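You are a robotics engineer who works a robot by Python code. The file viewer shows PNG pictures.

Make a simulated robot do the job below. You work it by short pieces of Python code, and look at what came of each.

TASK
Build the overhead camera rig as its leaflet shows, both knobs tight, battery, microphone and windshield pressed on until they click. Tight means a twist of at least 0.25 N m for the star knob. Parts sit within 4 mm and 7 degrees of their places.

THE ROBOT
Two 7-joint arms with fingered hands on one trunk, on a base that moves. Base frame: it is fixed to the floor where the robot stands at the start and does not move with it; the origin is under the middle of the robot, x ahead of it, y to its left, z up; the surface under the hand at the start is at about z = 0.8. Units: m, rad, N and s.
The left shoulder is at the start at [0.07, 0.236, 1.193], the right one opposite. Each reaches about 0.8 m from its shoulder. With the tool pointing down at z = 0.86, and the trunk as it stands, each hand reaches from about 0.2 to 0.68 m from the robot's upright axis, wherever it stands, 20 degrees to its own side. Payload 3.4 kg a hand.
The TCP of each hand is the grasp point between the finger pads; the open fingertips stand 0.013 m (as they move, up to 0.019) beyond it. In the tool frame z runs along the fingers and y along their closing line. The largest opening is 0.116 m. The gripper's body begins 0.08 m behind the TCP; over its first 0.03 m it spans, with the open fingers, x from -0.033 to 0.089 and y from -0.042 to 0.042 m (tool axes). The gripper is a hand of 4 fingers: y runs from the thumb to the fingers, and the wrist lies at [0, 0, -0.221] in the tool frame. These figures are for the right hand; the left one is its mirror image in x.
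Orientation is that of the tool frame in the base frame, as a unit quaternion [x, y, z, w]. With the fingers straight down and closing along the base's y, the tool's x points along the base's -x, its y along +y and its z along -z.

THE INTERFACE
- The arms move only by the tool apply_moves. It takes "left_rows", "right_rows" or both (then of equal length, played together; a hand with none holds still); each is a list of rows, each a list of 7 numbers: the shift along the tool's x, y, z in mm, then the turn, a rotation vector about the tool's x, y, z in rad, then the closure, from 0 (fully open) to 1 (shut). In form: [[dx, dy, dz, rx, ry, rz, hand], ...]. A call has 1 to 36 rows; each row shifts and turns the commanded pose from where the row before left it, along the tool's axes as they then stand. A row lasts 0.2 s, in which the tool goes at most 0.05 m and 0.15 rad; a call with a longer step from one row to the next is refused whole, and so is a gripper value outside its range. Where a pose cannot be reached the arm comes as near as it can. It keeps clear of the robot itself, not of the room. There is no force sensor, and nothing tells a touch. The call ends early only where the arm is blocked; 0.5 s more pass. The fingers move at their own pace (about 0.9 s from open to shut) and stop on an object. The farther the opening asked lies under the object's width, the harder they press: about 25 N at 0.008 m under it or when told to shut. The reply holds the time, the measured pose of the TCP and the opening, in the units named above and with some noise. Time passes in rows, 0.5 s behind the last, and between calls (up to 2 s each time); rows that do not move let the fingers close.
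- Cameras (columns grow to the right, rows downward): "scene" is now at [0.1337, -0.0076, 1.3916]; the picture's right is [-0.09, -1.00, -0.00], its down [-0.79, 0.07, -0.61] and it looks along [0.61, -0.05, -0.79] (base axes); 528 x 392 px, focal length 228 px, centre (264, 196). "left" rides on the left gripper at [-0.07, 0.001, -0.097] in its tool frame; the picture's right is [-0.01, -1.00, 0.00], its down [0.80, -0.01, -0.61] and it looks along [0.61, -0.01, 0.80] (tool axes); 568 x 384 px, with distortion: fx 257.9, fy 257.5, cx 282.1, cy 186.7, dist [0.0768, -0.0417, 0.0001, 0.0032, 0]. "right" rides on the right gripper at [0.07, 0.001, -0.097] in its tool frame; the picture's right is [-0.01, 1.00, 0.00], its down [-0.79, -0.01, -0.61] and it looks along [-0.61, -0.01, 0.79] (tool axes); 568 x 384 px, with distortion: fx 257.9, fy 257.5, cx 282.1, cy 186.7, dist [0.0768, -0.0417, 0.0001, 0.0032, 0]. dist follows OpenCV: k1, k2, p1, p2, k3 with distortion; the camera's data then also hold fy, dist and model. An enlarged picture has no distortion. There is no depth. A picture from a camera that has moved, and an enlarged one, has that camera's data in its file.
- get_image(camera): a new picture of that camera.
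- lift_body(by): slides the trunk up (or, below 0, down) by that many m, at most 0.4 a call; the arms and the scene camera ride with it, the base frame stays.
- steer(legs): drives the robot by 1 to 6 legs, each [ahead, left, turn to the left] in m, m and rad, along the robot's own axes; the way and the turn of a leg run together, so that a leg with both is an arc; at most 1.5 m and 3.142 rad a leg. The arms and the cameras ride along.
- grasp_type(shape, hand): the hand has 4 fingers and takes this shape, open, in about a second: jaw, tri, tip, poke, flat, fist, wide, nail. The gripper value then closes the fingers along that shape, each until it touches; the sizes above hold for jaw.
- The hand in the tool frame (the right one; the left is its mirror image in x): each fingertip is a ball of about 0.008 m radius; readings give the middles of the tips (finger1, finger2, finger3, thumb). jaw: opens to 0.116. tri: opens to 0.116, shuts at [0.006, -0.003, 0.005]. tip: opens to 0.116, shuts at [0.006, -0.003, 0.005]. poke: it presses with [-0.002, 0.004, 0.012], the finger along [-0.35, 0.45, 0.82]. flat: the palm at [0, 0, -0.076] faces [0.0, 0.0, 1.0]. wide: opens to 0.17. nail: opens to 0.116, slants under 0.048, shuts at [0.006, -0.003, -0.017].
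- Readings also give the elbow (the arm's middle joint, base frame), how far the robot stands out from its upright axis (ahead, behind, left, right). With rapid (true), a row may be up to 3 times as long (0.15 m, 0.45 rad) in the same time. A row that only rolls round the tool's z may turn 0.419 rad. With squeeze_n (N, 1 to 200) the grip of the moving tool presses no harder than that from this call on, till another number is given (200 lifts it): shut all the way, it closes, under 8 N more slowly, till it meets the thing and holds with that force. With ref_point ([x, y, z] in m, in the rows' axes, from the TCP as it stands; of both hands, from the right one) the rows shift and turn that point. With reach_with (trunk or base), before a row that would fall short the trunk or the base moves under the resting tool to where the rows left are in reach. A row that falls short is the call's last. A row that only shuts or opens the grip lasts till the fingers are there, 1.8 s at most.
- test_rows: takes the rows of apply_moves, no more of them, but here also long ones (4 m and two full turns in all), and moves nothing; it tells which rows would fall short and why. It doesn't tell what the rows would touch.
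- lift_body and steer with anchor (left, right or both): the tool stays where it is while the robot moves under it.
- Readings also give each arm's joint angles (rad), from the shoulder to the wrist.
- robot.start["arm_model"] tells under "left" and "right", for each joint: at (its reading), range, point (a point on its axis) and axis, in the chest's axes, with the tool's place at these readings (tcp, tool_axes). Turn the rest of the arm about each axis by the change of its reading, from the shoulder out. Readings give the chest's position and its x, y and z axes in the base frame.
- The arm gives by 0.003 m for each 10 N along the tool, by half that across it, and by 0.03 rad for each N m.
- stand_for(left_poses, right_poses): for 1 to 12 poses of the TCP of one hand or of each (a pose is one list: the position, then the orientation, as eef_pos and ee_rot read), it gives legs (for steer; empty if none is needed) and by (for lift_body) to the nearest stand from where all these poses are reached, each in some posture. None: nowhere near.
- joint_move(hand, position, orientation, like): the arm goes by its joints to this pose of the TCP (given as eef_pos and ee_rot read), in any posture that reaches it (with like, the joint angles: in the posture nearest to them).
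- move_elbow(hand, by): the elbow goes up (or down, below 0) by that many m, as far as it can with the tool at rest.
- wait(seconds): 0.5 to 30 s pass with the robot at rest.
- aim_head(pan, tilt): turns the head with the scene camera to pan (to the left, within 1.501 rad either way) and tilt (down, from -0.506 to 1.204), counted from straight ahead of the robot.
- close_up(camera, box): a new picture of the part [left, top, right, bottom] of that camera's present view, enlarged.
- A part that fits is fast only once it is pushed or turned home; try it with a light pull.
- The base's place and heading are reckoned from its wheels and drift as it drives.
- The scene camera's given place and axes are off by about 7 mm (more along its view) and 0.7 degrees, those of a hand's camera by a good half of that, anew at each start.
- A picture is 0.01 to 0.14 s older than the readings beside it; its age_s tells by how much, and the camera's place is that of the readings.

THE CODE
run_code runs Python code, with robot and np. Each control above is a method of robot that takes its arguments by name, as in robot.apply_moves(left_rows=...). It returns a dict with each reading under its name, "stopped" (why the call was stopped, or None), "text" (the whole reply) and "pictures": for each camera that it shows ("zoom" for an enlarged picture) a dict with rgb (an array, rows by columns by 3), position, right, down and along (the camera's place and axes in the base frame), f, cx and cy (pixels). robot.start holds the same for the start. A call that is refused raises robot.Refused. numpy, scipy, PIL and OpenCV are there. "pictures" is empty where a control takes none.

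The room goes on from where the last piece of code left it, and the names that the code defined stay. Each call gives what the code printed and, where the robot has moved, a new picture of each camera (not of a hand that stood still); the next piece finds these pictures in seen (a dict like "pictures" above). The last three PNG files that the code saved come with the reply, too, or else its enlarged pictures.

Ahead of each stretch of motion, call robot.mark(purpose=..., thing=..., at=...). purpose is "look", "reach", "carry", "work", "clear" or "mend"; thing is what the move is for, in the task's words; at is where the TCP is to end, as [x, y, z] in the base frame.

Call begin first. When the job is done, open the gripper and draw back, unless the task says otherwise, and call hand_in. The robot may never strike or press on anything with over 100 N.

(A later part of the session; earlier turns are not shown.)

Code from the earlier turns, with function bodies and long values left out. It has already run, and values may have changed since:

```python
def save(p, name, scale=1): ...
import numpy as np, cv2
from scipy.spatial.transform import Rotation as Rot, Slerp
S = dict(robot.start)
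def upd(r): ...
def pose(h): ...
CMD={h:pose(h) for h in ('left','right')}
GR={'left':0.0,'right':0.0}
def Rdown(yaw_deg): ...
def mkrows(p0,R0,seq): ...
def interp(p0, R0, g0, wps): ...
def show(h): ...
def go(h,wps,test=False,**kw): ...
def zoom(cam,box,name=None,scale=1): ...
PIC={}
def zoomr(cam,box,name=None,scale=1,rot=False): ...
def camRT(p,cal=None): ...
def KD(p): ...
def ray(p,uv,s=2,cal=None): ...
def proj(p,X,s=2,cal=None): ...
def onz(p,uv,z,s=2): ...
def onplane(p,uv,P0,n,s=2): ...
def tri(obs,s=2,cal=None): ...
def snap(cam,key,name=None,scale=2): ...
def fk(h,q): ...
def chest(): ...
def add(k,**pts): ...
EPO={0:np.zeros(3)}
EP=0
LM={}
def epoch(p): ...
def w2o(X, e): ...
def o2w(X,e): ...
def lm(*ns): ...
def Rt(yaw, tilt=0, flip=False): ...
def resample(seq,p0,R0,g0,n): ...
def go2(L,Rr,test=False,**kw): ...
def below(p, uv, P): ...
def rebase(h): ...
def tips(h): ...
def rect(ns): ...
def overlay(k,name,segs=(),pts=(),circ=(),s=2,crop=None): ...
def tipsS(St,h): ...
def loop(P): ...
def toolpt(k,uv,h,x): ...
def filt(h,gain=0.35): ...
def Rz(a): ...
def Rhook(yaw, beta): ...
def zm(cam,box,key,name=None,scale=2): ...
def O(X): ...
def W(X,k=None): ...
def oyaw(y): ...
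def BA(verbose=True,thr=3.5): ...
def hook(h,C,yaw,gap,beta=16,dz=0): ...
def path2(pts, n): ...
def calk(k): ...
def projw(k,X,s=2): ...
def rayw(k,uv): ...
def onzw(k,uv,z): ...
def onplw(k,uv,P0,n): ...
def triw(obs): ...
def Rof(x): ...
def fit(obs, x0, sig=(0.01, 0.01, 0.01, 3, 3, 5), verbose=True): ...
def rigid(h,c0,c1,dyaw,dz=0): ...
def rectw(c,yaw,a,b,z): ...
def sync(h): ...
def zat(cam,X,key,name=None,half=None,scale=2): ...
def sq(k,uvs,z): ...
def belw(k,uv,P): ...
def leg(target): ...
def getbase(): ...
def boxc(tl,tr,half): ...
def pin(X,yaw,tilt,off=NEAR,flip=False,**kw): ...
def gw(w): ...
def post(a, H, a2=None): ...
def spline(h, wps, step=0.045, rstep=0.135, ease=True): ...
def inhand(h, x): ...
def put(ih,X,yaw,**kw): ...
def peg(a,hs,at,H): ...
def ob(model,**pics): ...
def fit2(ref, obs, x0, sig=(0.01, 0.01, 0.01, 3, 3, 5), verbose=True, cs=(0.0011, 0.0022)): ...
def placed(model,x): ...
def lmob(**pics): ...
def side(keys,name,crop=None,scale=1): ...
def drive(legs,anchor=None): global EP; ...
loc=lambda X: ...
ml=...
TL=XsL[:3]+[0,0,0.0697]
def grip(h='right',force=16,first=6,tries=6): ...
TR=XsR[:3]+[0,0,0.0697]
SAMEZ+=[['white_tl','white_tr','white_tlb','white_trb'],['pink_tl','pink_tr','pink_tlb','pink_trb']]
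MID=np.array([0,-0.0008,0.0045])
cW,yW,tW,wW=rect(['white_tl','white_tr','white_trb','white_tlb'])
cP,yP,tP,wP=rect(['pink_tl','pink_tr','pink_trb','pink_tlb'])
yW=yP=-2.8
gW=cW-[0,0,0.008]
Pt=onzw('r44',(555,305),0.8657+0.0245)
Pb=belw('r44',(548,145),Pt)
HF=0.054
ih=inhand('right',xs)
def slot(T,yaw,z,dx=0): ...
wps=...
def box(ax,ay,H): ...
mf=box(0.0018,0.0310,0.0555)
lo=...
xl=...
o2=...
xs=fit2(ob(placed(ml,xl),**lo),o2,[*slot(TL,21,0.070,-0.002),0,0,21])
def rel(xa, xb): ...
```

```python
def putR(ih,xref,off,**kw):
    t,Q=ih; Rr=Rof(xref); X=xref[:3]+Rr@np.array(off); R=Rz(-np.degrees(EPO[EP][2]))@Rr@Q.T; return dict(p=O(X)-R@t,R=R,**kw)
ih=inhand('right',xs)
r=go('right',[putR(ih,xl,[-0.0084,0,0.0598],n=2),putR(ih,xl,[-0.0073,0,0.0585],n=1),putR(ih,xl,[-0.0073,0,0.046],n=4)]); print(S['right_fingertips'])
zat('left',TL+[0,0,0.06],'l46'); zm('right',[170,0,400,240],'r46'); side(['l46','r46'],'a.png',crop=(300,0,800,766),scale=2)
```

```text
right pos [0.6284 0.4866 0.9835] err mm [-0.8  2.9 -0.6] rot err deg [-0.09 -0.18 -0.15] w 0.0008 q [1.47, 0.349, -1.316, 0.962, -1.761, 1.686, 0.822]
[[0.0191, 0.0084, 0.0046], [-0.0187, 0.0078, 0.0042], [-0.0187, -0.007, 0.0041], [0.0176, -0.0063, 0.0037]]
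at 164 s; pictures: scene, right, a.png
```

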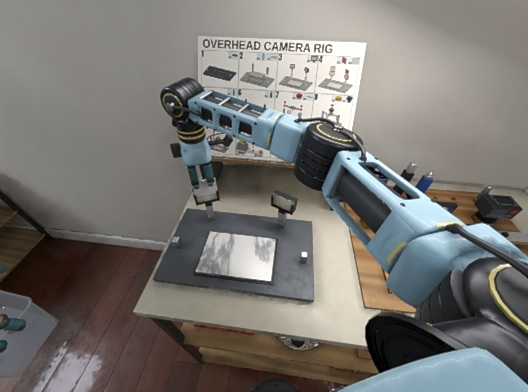

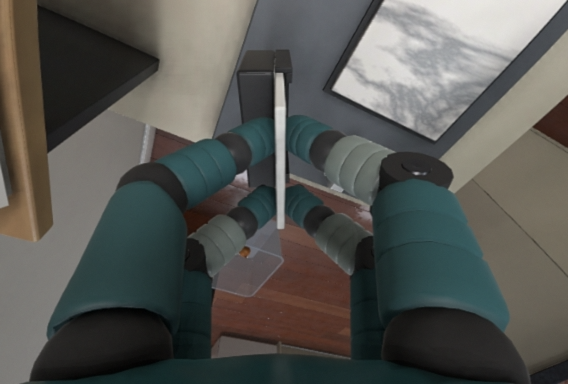

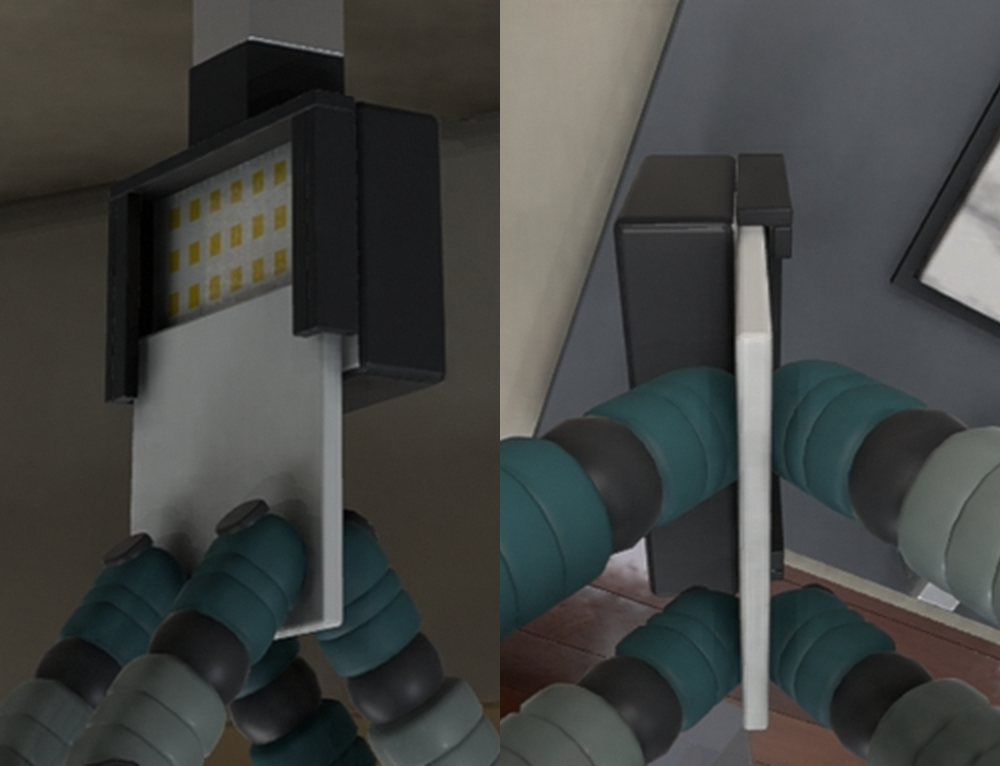

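```python
r=go('right',[putR(ih,xl,[-0.0074,0,0.0262],n=4),dict(g=gw(0.022),gnow=True)])
gP=cP-[0,0,0.006]
robot.mark(purpose='reach',thing='pink filter',at=list(pin(gP,yP+90,0,MID)['p']))
p0,R0=CMD['right']
r=go('right',spline('right',[dict(p=p0+[0,0,0.03]),pin([0.55,0.38,0.99],108,0,MID),pin([0.45,0.0,0.96],95,0,MID),pin([0.425,-0.23,0.915],88,0,MID),pin(gP+[0,0,0.03],yP+90,0,MID)])); filt('right',0.5)
zat('left',TL+[0,0,0.04],'l47'); zm('right',[150,0,420,210],'r47','a.png'); zat('scene',TL+[0,0,0.04],'s47'); side(['l47','s47'],'b.png')
```

```text
right pos [0.6283 0.484  0.9634] err mm [-0.7  0.2 -0.9] rot err deg [-0.09 -0.18 -0.15] w 0.0231 q [1.438, 0.353, -1.328, 0.965, -1.77, 1.653, 0.82]
right pos [0.4729 0.1187 0.9776] err mm [ 52.9 382.   83.1] rot err deg [ 0.17  0.16 11.87] w 0.0222 q [1.279, 1.983, -1.299, 2.513, -1.497, 1.478, 0.997]
at 169 s; pictures: scene, right, a.png, b.png
```

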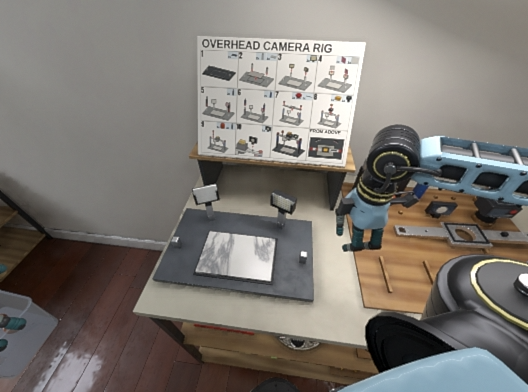

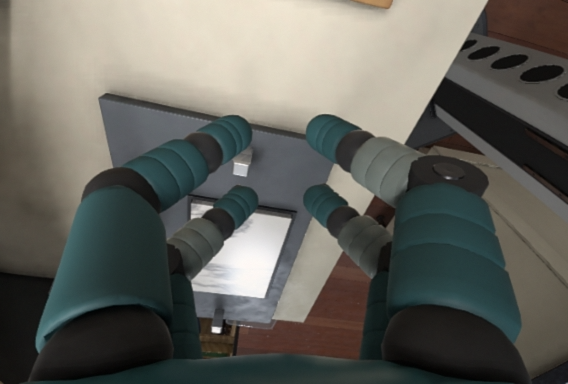

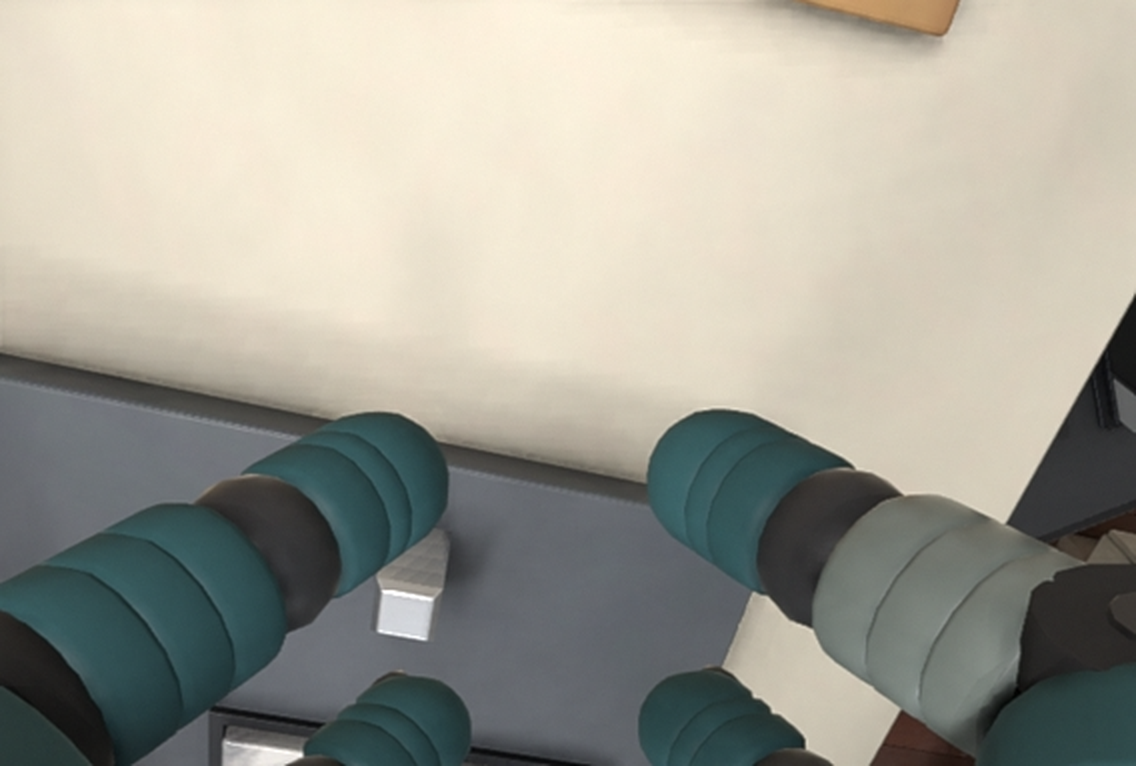

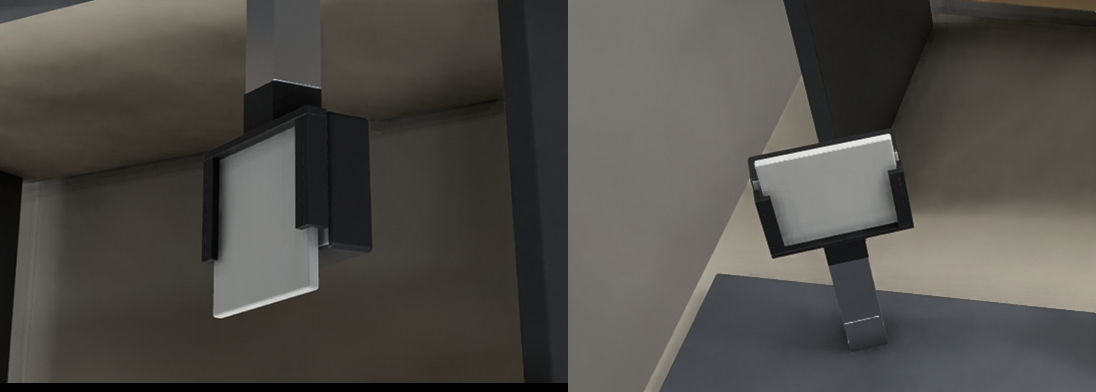

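```python
print(r['text'][:400])
def resync(h):
    rebase(h); CMD[h]=(CMD[h][0]+sync(h),CMD[h][1])
_go=go
def go(h,wps,test=False,**kw):
    p0,R0=CMD[h]; seq=interp(p0,R0,GR[h],wps); rows=mkrows(p0,R0,seq)
    t=robot.test_rows(**{h+'_rows':rows[:36]})['text']
    if test: print(len(rows),t.split('\n')[0] if t.startswith('every row') else t); return t.startswith('every row')
    if not t.startswith('every row'): raise RuntimeError(t)
    r=_go(h,wps,**kw)
    if not r['text'].startswith('t:'): print(r['text'].split('\nt:')[0])
    if np.linalg.norm(pose(h)[0]-CMD[h][0])>0.02: resync(h); raise RuntimeError('fell short')
    return r
resync('right'); show('right')
r=go('right',spline('right',[pin([0.50,0.02,0.965],95,0,MID),pin([0.47,-0.15,0.94],90,0,MID),pin([0.43,-0.245,0.91],88,0,MID),pin(gP+[0,0,0.03],yP+90,0,MID)])); filt('right',0.5)
zm('right',[150,0,420,210],'r47','a.png')
```

```text
t: 169.1
left_eef_pos: [0.294, 0.7455, 0.9985]
left_ee_rot: [0.92, -0.325, 0.208, 0.072]
left_gripper_width: 0.1175
left_shape: wide
left_fingertips: [[-0.0189, 0.0673, 0.0038], [0.0192, 0.0677, 0.0044], [0.0187, -0.0672, 0.0033], [-0.018, -0.0662, 0.0043]]
left_joint angles: [1.302, 1.237, -1.239, 1.847, -1.349, 1.325, 0.852]
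left_elbow: [-0.0848, 0.7684, 1.1707]
right_eef_pos: [0.4729, 0.1187, 0
right pos [0.4729 0.1187 0.9776] err mm [ 2.8 -1.4  0.7] rot err deg [0. 0. 0.] w 0.0222 q [1.279, 1.983, -1.299, 2.513, -1.497, 1.478, 0.997]
right pos [ 0.4201 -0.2645  0.8955] err mm [ 0.1 -1.2  1. ] rot err deg [-0.16  0.   -0.13] w 0.0222 q [1.094, 2.51, -1.861, 1.703, -1.206, 0.977, -0.311]
at 173 s; pictures: scene, right, a.png
```

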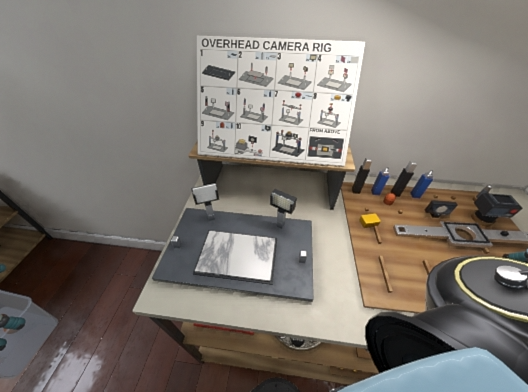

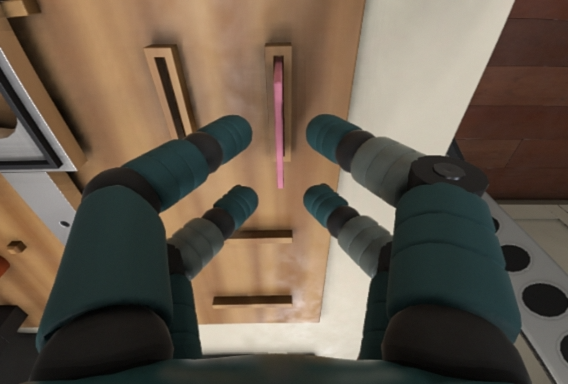

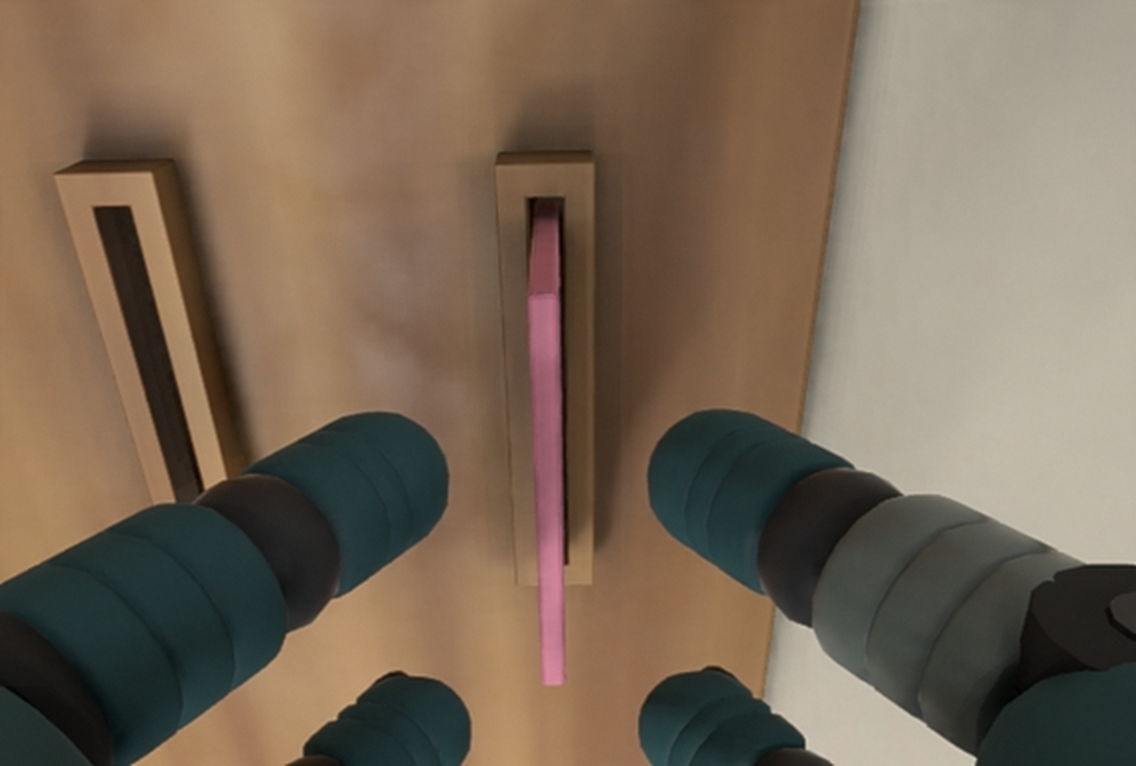

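```python
r=go('right',[pin(gP,yP+90,0,MID,n=3)]); grip(force=12,first=3)
robot.mark(purpose='carry',thing='pink filter',at=[0.61,0.268,0.97])
r=go('right',[pin(gP+[0,0,0.025],yP+90,0,MID,n=3)]); print(S['right_fingertips'])
zm('right',[170,0,400,240],'r48')
im=PIC['r48']['rgb'].astype(int); msk=(im[...,0]-im[...,1]>45)&(im[...,2]>im[...,1]+10); vs=np.where(msk.sum(1)>4)[0]; print('pink rows',vs.min()*2,vs.max()*2)
assert vs.max()*2>690
xs=np.array([cP[0],cP[1],cP[2]-0.0555+0.0245,0,0,yP]); ih=inhand('right',xs)
wps=spline('right',[put(ih,[0.435,-0.245,0.875],yP),put(ih,[0.52,-0.05,0.94],-10),put(ih,[0.57,0.2,0.972],-26),put(ih,slot(TR,-29,0.070,-0.002),-29)])
r=go('right',wps)
zm('right',[170,0,400,240],'r49','a.png'); zat('scene',TR+[0,0,0.065],'s49','b.png'); zat('left',TR+[0,0,0.07],'l49','c.png')
```

```text
right pos [ 0.4201 -0.2638  0.8655] err mm [ 0.1 -0.5  1. ] rot err deg [-0.16  0.   -0.13] w 0.0222 q [1.127, 2.456, -1.946, 1.67, -1.223, 0.908, -0.305]
right pos [ 0.4203 -0.2636  0.8651] err mm [ 0.3 -0.3  0.6] rot err deg [-0.16  0.   -0.13] w 0.0 q [1.127, 2.454, -1.946, 1.67, -1.223, 0.908, -0.307]
grip after 1 [[0.019, 0.009, 0.0041], [-0.0188, 0.0078, 0.0041], [-0.0188, -0.0066, 0.0041], [0.0184, -0.0053, 0.0046]]
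right pos [ 0.4183 -0.2627  0.8914] err mm [-1.7  0.6  1.9] rot err deg [-0.16  0.    0.03] w 0.0 q [1.086, 2.501, -1.876, 1.703, -1.199, 0.955, -0.312]
[[0.019, 0.009, 0.0041], [-0.019, 0.0079, 0.0047], [-0.0186, -0.0069, 0.0045], [0.0194, -0.005, 0.005]]
pink rows 330 714
right pos [0.6086 0.2686 1.0115] err mm [ 1.  -0.3  0. ] rot err deg [-0.16  0.04 -0.17] w 0.0 q [1.066, 1.059, -0.813, 1.806, -1.745, 1.92, 1.751]
at 183 s; pictures: scene, right, a.png, b.png, c.png
```

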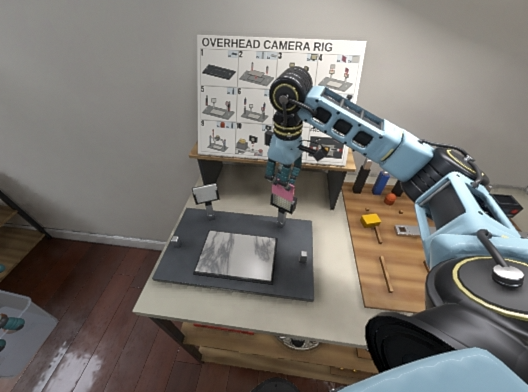

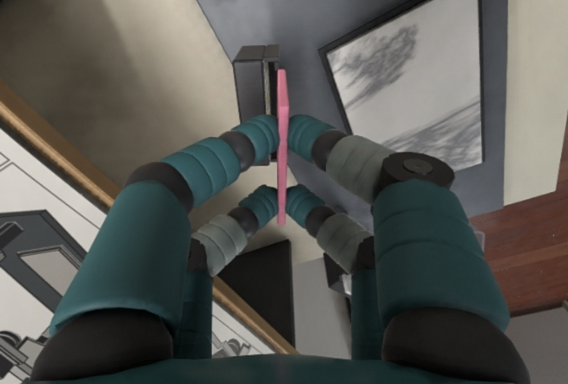

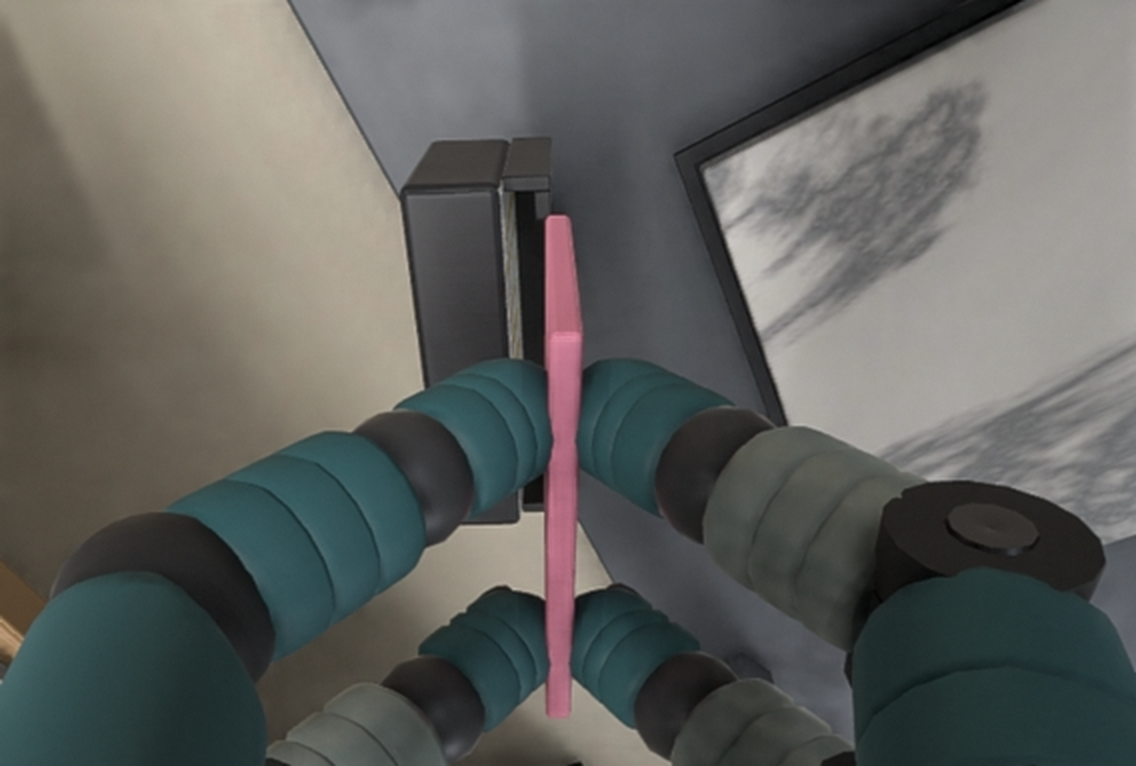

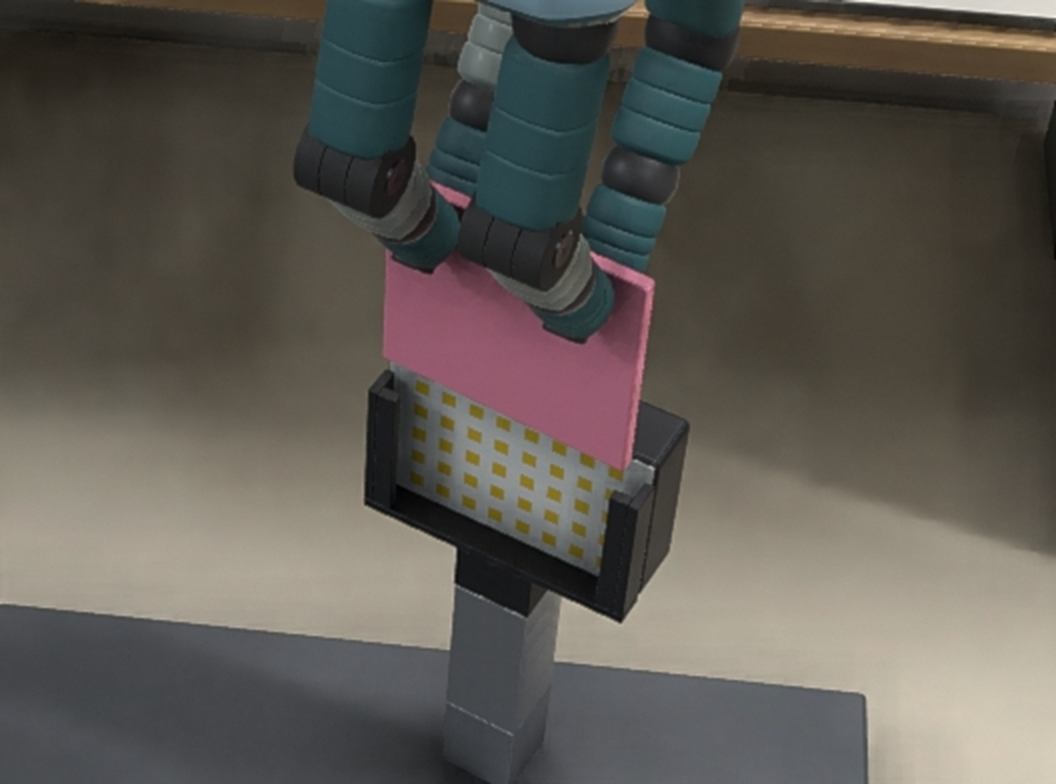

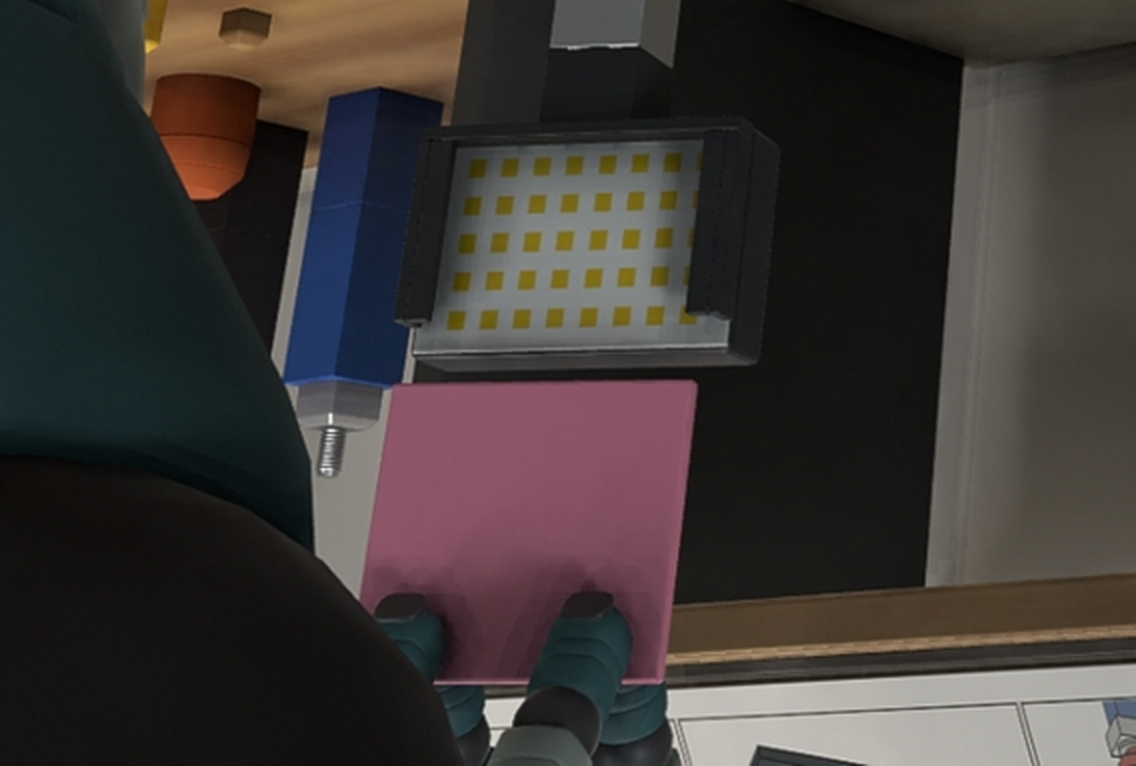

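```python
lo=dict(r49=dict(rtR=(550,176),rbR=(552,137),fbR=(503,179)),s49=dict(rbL=(364,504),rbR=(621,622),rtL=(370,392),rtR=(637,509),footL=(455,583),footR=(527,616)),l49=dict(rbL=(738,117),rbR=(421,128),rtL=(717,312),rtR=(393,320),ftL=(727,347),ftR=(412,354),fbL=(731,318)))
xl=fit2(lmob(s49=dict(pBR=(866,695)),r49=dict(fBR=(673,155))),ob(ml,**lo),[*TR,0,0,-29],sig=(.002,.002,.002,1.5,1.5,2))
o2=ob(mf,r49=dict(TFR=(582,334),TKR=(550,334),BFR=(570,216),BKR=(546,216),TFL=(570,716),TKL=(547,716)),s49=dict(BFL=(383,357),BFR=(625,470),TFR=(650,290)),l49=dict(BFL=(690,379),BKL=(697,382),BFR=(392,385),TFL=(657,681)))
xs=fit2(ob(placed(ml,xl),**lo),o2,[*slot(TR,-29,0.070,-0.002),0,0,-29]); d,a=rel(xl,xs); print(d,a)
if abs(d[1])<4 and abs(d[0]+10)<5:
    ih=inhand('right',xs)
    r=go('right',[putR(ih,xl,[-0.0086,0,0.0598],n=2),putR(ih,xl,[-0.0073,0,0.0585],n=1),putR(ih,xl,[-0.0073,0,0.046],n=4)]); print(S['right_fingertips'])
    zat('left',TR+[0,0,0.06],'l50'); zm('right',[170,0,400,240],'r50'); side(['l50','r50'],'a.png',crop=(300,0,800,766),scale=2)
```

```text
pos [0.6171 0.2645 0.8886] tilt x,y, yaw [ -0.     0.31 -28.57] sd [0.5 0.4 0.7] [0.21 0.28 0.32]
  rms 1.3 big []
pos [0.6061 0.2703 0.9579] tilt x,y, yaw [ -0.41  -0.74 -30.92] sd [0.2 0.2 0.2] [0.19 0.21 0.21]
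  rms 1.2 big [('r49', (503, 179), [4.0, -1.0])]
[-12.7  -0.4  69.2] [ 0.17 -1.12 -2.35]
right pos [0.6143 0.2668 0.988 ] err mm [ 0.9  0.5 -0.2] rot err deg [-0.08  0.19 -0.2 ] w 0.0 q [1.084, 1.093, -0.906, 1.773, -1.723, 1.833, 1.672]
[[0.019, 0.009, 0.0041], [-0.019, 0.0079, 0.0047], [-0.0186, -0.0069, 0.0045], [0.0194, -0.005, 0.005]]
at 185 s; pictures: scene, right, a.png
```

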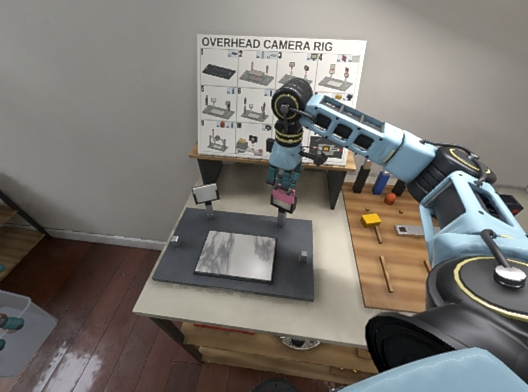

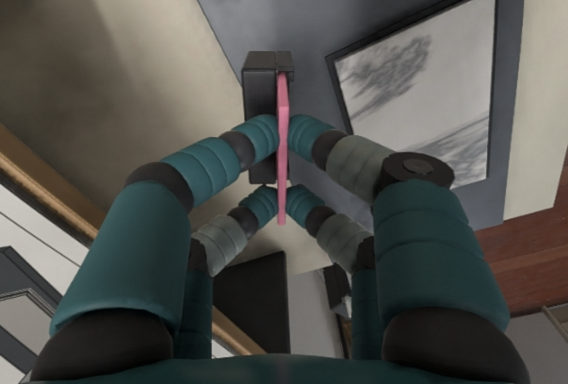

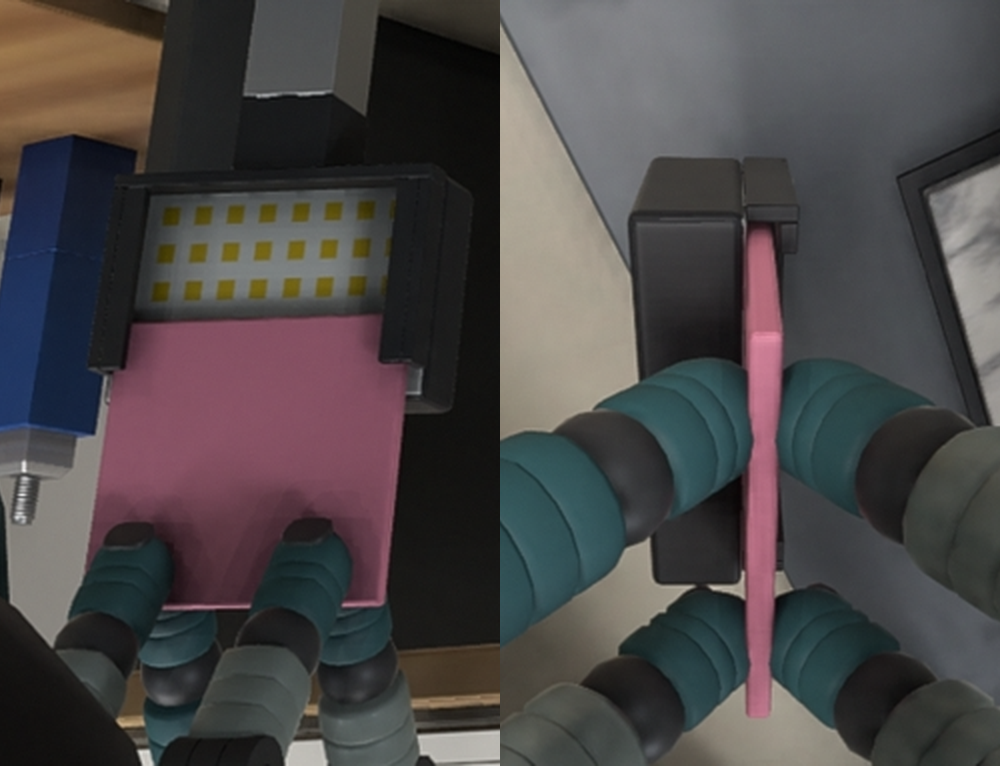

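```python
r=go('right',[putR(ih,xl,[-0.0074,0,0.0215],n=4),dict(g=gw(0.024),gnow=True)])
robot.mark(purpose='reach',thing='black column',at=[0.81,-0.01,0.915])
p0,R0=CMD['right']
r=go('right',spline('right',[dict(p=p0+[0,0,0.035]),pin([0.59,0.15,1.015],40,8),pin([0.63,-0.02,0.99],5,14),pin([0.72,-0.03,0.975],-3,16,g=gw(0.04))])); filt('right',0.4)
zm('right',[170,0,568,270],'r51','a.png'); zat('scene',[0.73,0.05,0.97],'s51','b.png'); zat('left',TR+[0,0,0.04],'l51'); zat('scene',TR+[0,0,0.04],'s51b'); side(['l51','s51b'],'c.png')
```

```text
right pos [0.6137 0.2654 0.9631] err mm [ 0.5 -1.  -0.6] rot err deg [-0.14  0.29 -0.1 ] w 0.0252 q [1.035, 1.101, -0.925, 1.777, -1.749, 1.772, 1.665]
right pos [ 0.7355 -0.0319  0.9836] err mm [ 0.3  0.  -0.9] rot err deg [-0.2   0.25 -0.19] w 0.0398 q [0.862, 1.761, -0.972, 1.511, -1.571, 1.23, 2.051]
at 191 s; pictures: scene, right, a.png, b.png, c.png
```

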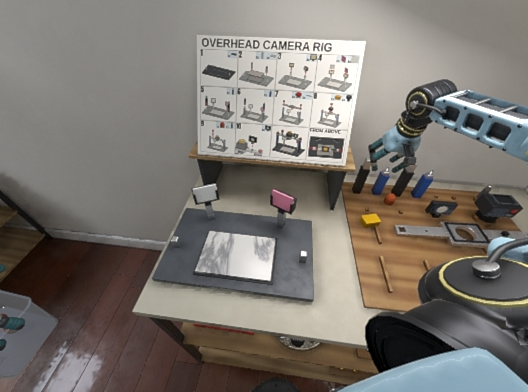

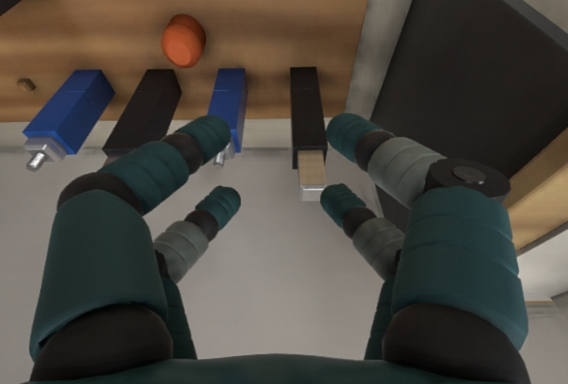

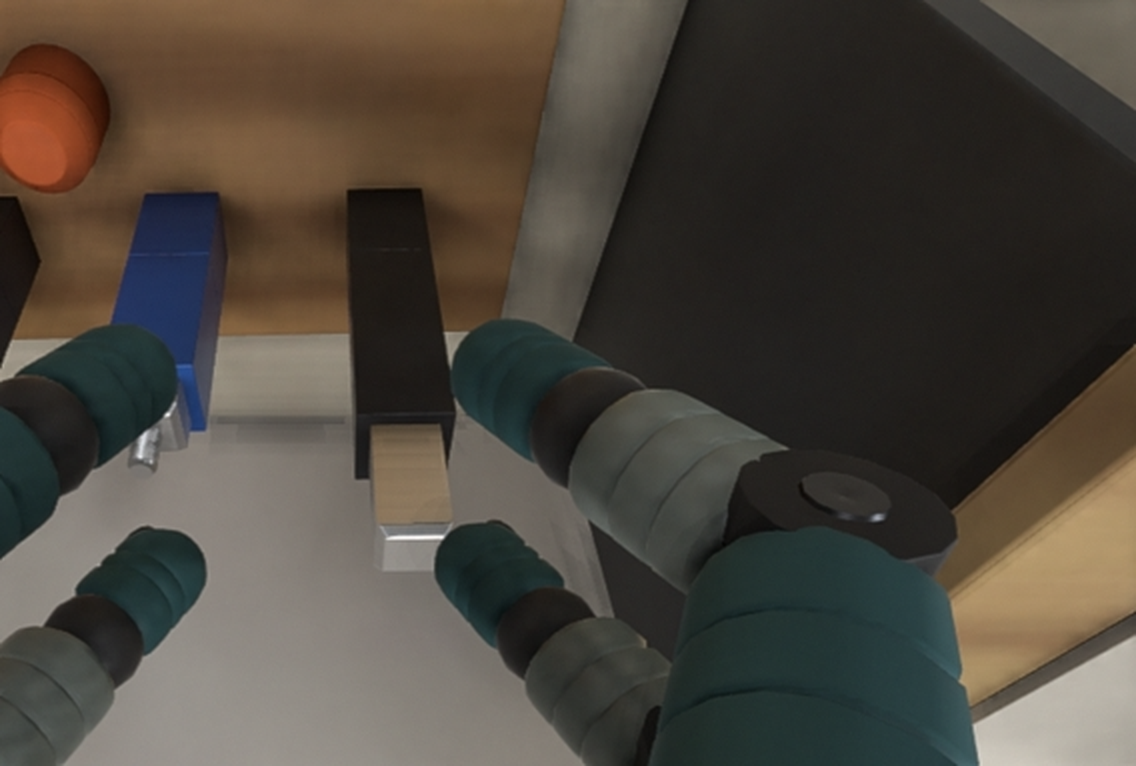

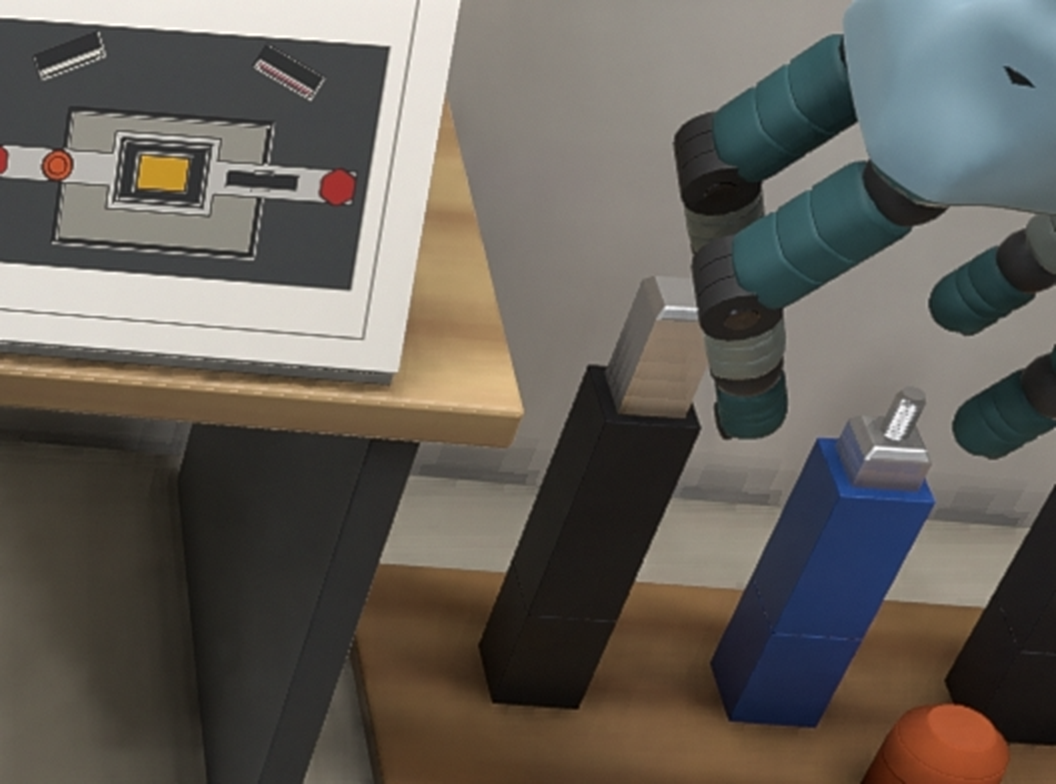

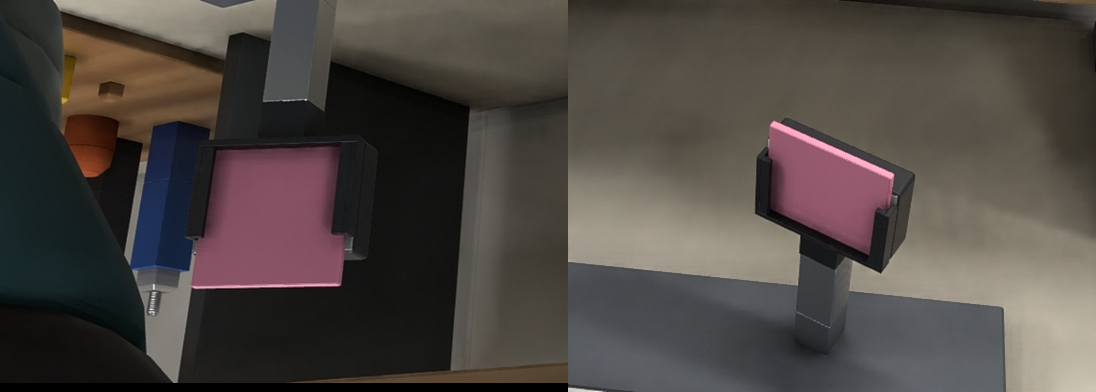

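```python
add('r51',blackA_bl=(421,188),blackA_br=(348,190),blackA_tl=(455,412),blackA_tr=(356,415),blueA_bl=(218,192),blueA_br=(146,194),blackA_top=(414,554),wind=(33,148))
add('s51',blackA_bl=(492,702),blackA_br=(579,708),blackA_tl=(607,421),blackA_tr=(700,425),blueA_bl=(729,720),blueA_br=(818,726),blueA_tl=(839,497),blueA_tr=(934,503),wind=(952,727),blueA_stud=(911,396))
add('t1',blackA_tl=(116,231),blackA_tr=(209,226),blackA_bl=(163,513),blackA_top=(143,100),wind=(548,464),blueA_stud=(404,165),blueA_br=(473,493),blueB_stud=(884,123)); add('r7',blueA_stud=(903,576),blueB_stud=(443,593),blackB_top=(680,675)); add('t1',blackB_top=(645,57))
[g for g in SAMEZ if 'tFL' in g][0].extend(['blackA_bl','blackA_br','blueA_br']); [g for g in SAMEZ if 'blackB_tl' in g][0].extend(['blackA_tl','blackA_tr']); SAMEZ+=[['blueA_stud','blueB_stud'],['blackA_top','blackB_top']]
BA(); lm('blackA_top','blackB_top','blueA_stud','blueB_stud','wind','blackA_bl','pegR','pegL','pFR')
for n in ('blackA','blackB','blueA','blueB'): print(n,*boxc(n+'_tl',n+'_tr',0.013))
for z in (0.975,0.985,0.995): print(z,onzw('s51',(523,413),z),onzw('r51',(1135,397),z),onzw('r51',(950,597),z))
```

```text
scene [ 1.9 -2.4  6.7] [0.24 0.6  0.11] sd [0.8 1.  0.9] [0.08 0.06 0.05]
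right [0.9 2.2 3.7] [ 0.09 -0.07  0.41] sd [0.4 0.7 0.7] [0.08 0.08 0.06]
left [-1.6  2.4 -6.8] [-0.14 -0.09 -0.39] sd [0.5 0.7 0.8] [0.08 0.08 0.07]
epoch 3 [ 1.5 -3. ] 0.33
rms 1.08 n 862
  big r7 blueA_stud [-0.6  4.1]
  big s18 blueB_tl [-3.5 -1.7]
  big s18 mic [-5.4  4.2]
  big s18 stB [ 3.7 -0.7]
  big s51 wind [8.7 0. ]
  big t1 blueA_tl [0.  3.8]
  big t1 blackA_bl [2.4 7. ]
  big t1 wind [-2.4  5.7]
blackA_top [ 0.7995 -0.0114  0.953 ] [1.9 0.6 1.5]
blackB_top [ 0.7929 -0.1517  0.953 ] [2.  0.6 1.5]
blueA_stud [ 0.7942 -0.0814  0.9248] [1.  0.6 1.1]
blueB_stud [ 0.7876 -0.2217  0.9248] [1.2 0.7 1.1]
wind [ 0.7484 -0.1123  0.8439] [1.1 0.7 1.4]
blackA_bl [0.786  0.002  0.8102] [0.8 0.6 1. ]
pegR [0.5003 0.2041 0.8534] [0.5 0.5 1. ]
pegL [0.5264 0.5638 0.8533] [0.8 0.7 1. ]
pFR [0.3945 0.1819 0.8174] [0.5 0.6 1. ]
blackA [ 0.7991 -0.0118  0.9187] -1.8806607992873894 0.025495321894175575
blackB [ 0.7916 -0.1514  0.9187] -3.009627470978263 0.025901522002709197
blueA [ 0.7946 -0.0816  0.8987] -2.8499539071738513 0.026077530503731117
blueB [ 0.7876 -0.2214  0.8988] -3.2844210705914074 0.02568978040882097
0.975 [0.7165 0.0558 0.975 ] [0.7348 0.093  0.975 ] [0.7924 0.0998 0.975 ]
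0.985 [0.7038 0.0615 0.985 ] [0.7244 0.0789 0.985 ] [0.7751 0.0849 0.985 ]
0.995 [0.691  0.0672 0.995 ] [0.7141 0.0647 0.995 ] [0.7577 0.0699 0.995 ]
at 191 s; pictures: none, as the robot has not moved
```

```python
cKA=np.array([0.799,-0.0118,0.906]); yK=-2.9
r=go('right',spline('right',[pin(cKA+[-0.03,-0.004,0.05],yK,16),pin(cKA+[-0.002,-0.002,0.022],yK,16),pin(cKA,yK,16)],step=0.025))
zm('right',[170,0,400,190],'r52')
grip(force=20,first=5)
zm('right',[170,0,400,190],'r53')
robot.mark(purpose='carry',thing='black column',at=[0.50,0.22,0.93])
r=go('right',[pin(cKA+[0,0,0.024],yK,16,n=3)]); print(S['right_fingertips'])
zm('right',[170,0,400,190],'r54'); side(['r52','r53','r54'],'a.png',crop=(170,0,390,383))
```

```text
right pos [ 0.813  -0.0138  0.9171] err mm [-1.1  0.5  1.6] rot err deg [-0.1   0.02 -0.14] w 0.0398 q [0.89, 1.33, -0.878, 1.012, -1.799, 1.246, 1.888]
right pos [ 0.8129 -0.014   0.9171] err mm [-1.2  0.3  1.6] rot err deg [-0.1   0.02 -0.14] w 0.0147 q [0.888, 1.333, -0.878, 1.018, -1.798, 1.244, 1.89]
grip after 1 [[0.0187, 0.0183, 0.005], [-0.0195, 0.0041, 0.0042], [-0.019, -0.0067, 0.0032], [0.019, -0.0182, 0.0039]]
right pos [ 0.8134 -0.0149  0.9409] err mm [-0.7 -0.6  1.4] rot err deg [-0.1   0.02 -0.14] w 0.0147 q [0.934, 1.346, -0.86, 1.035, -1.817, 1.307, 1.888]
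[[0.0187, 0.0183, 0.005], [-0.0195, 0.0041, 0.0042], [-0.019, -0.0067, 0.0032], [0.0195, -0.0182, 0.0031]]
at 198 s; pictures: scene, right, a.png
```

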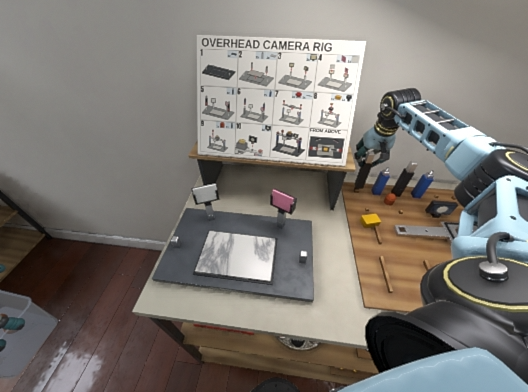

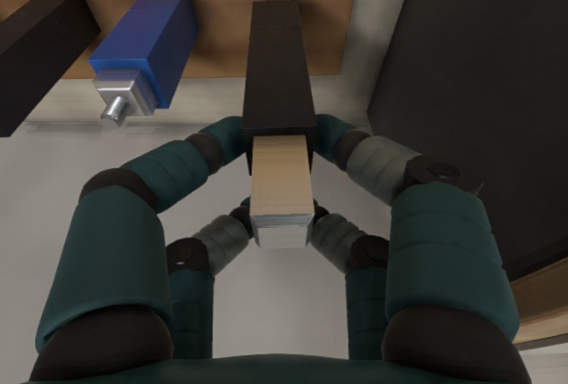

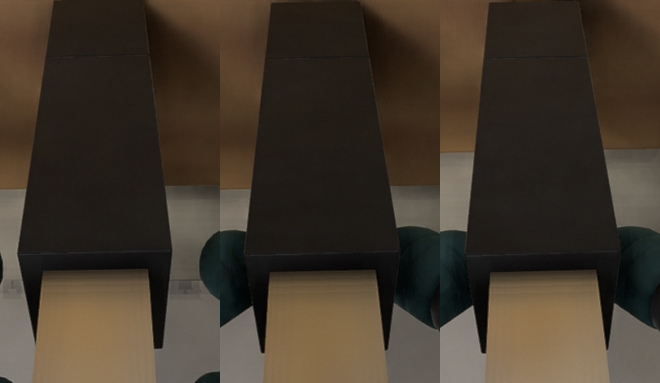

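```python
mk=post(0.0129,0.1087); mP=peg(0.0089,0.0317,0.0067,0.036)
XR=np.r_[LM['pegR']-[0,0,0.036],0,0,86]; XL=np.r_[LM['pegL']-[0,0,0.036],0,0,86]; print(XR,XL)
xs=np.array([0.799,-0.0118,0.810+0.024,0,0,yK]); ih=inhand('right',xs)
wps=spline('right',[put(ih,[0.795,-0.014,0.852],yK),put(ih,[0.70,-0.028,0.868],0),put(ih,[0.585,0.02,0.878],35),put(ih,[0.52,0.15,0.878],75),put(ih,XR[:3]+[0,0,0.048],86)])
r=go('right',wps)
zm('right',[170,0,400,190],'r55','a.png'); zat('scene',XR[:3]+[0,0,0.08],'s55','b.png'); zat('left',XR[:3]+[0,0,0.075],'l55','c.png')
```

```text
[ 0.5003  0.2041  0.8174  0.      0.     86.    ] [ 0.5264  0.5638  0.8173  0.      0.     86.    ]
right pos [0.4994 0.2217 0.9725] err mm [-1.8  0.8  1.6] rot err deg [ 0.03 -0.13 -0.03] w 0.0141 q [0.934, 1.77, -1.004, 2.41, -1.475, 1.169, 1.34]
at 202 s; pictures: scene, right, a.png, b.png, c.png
```

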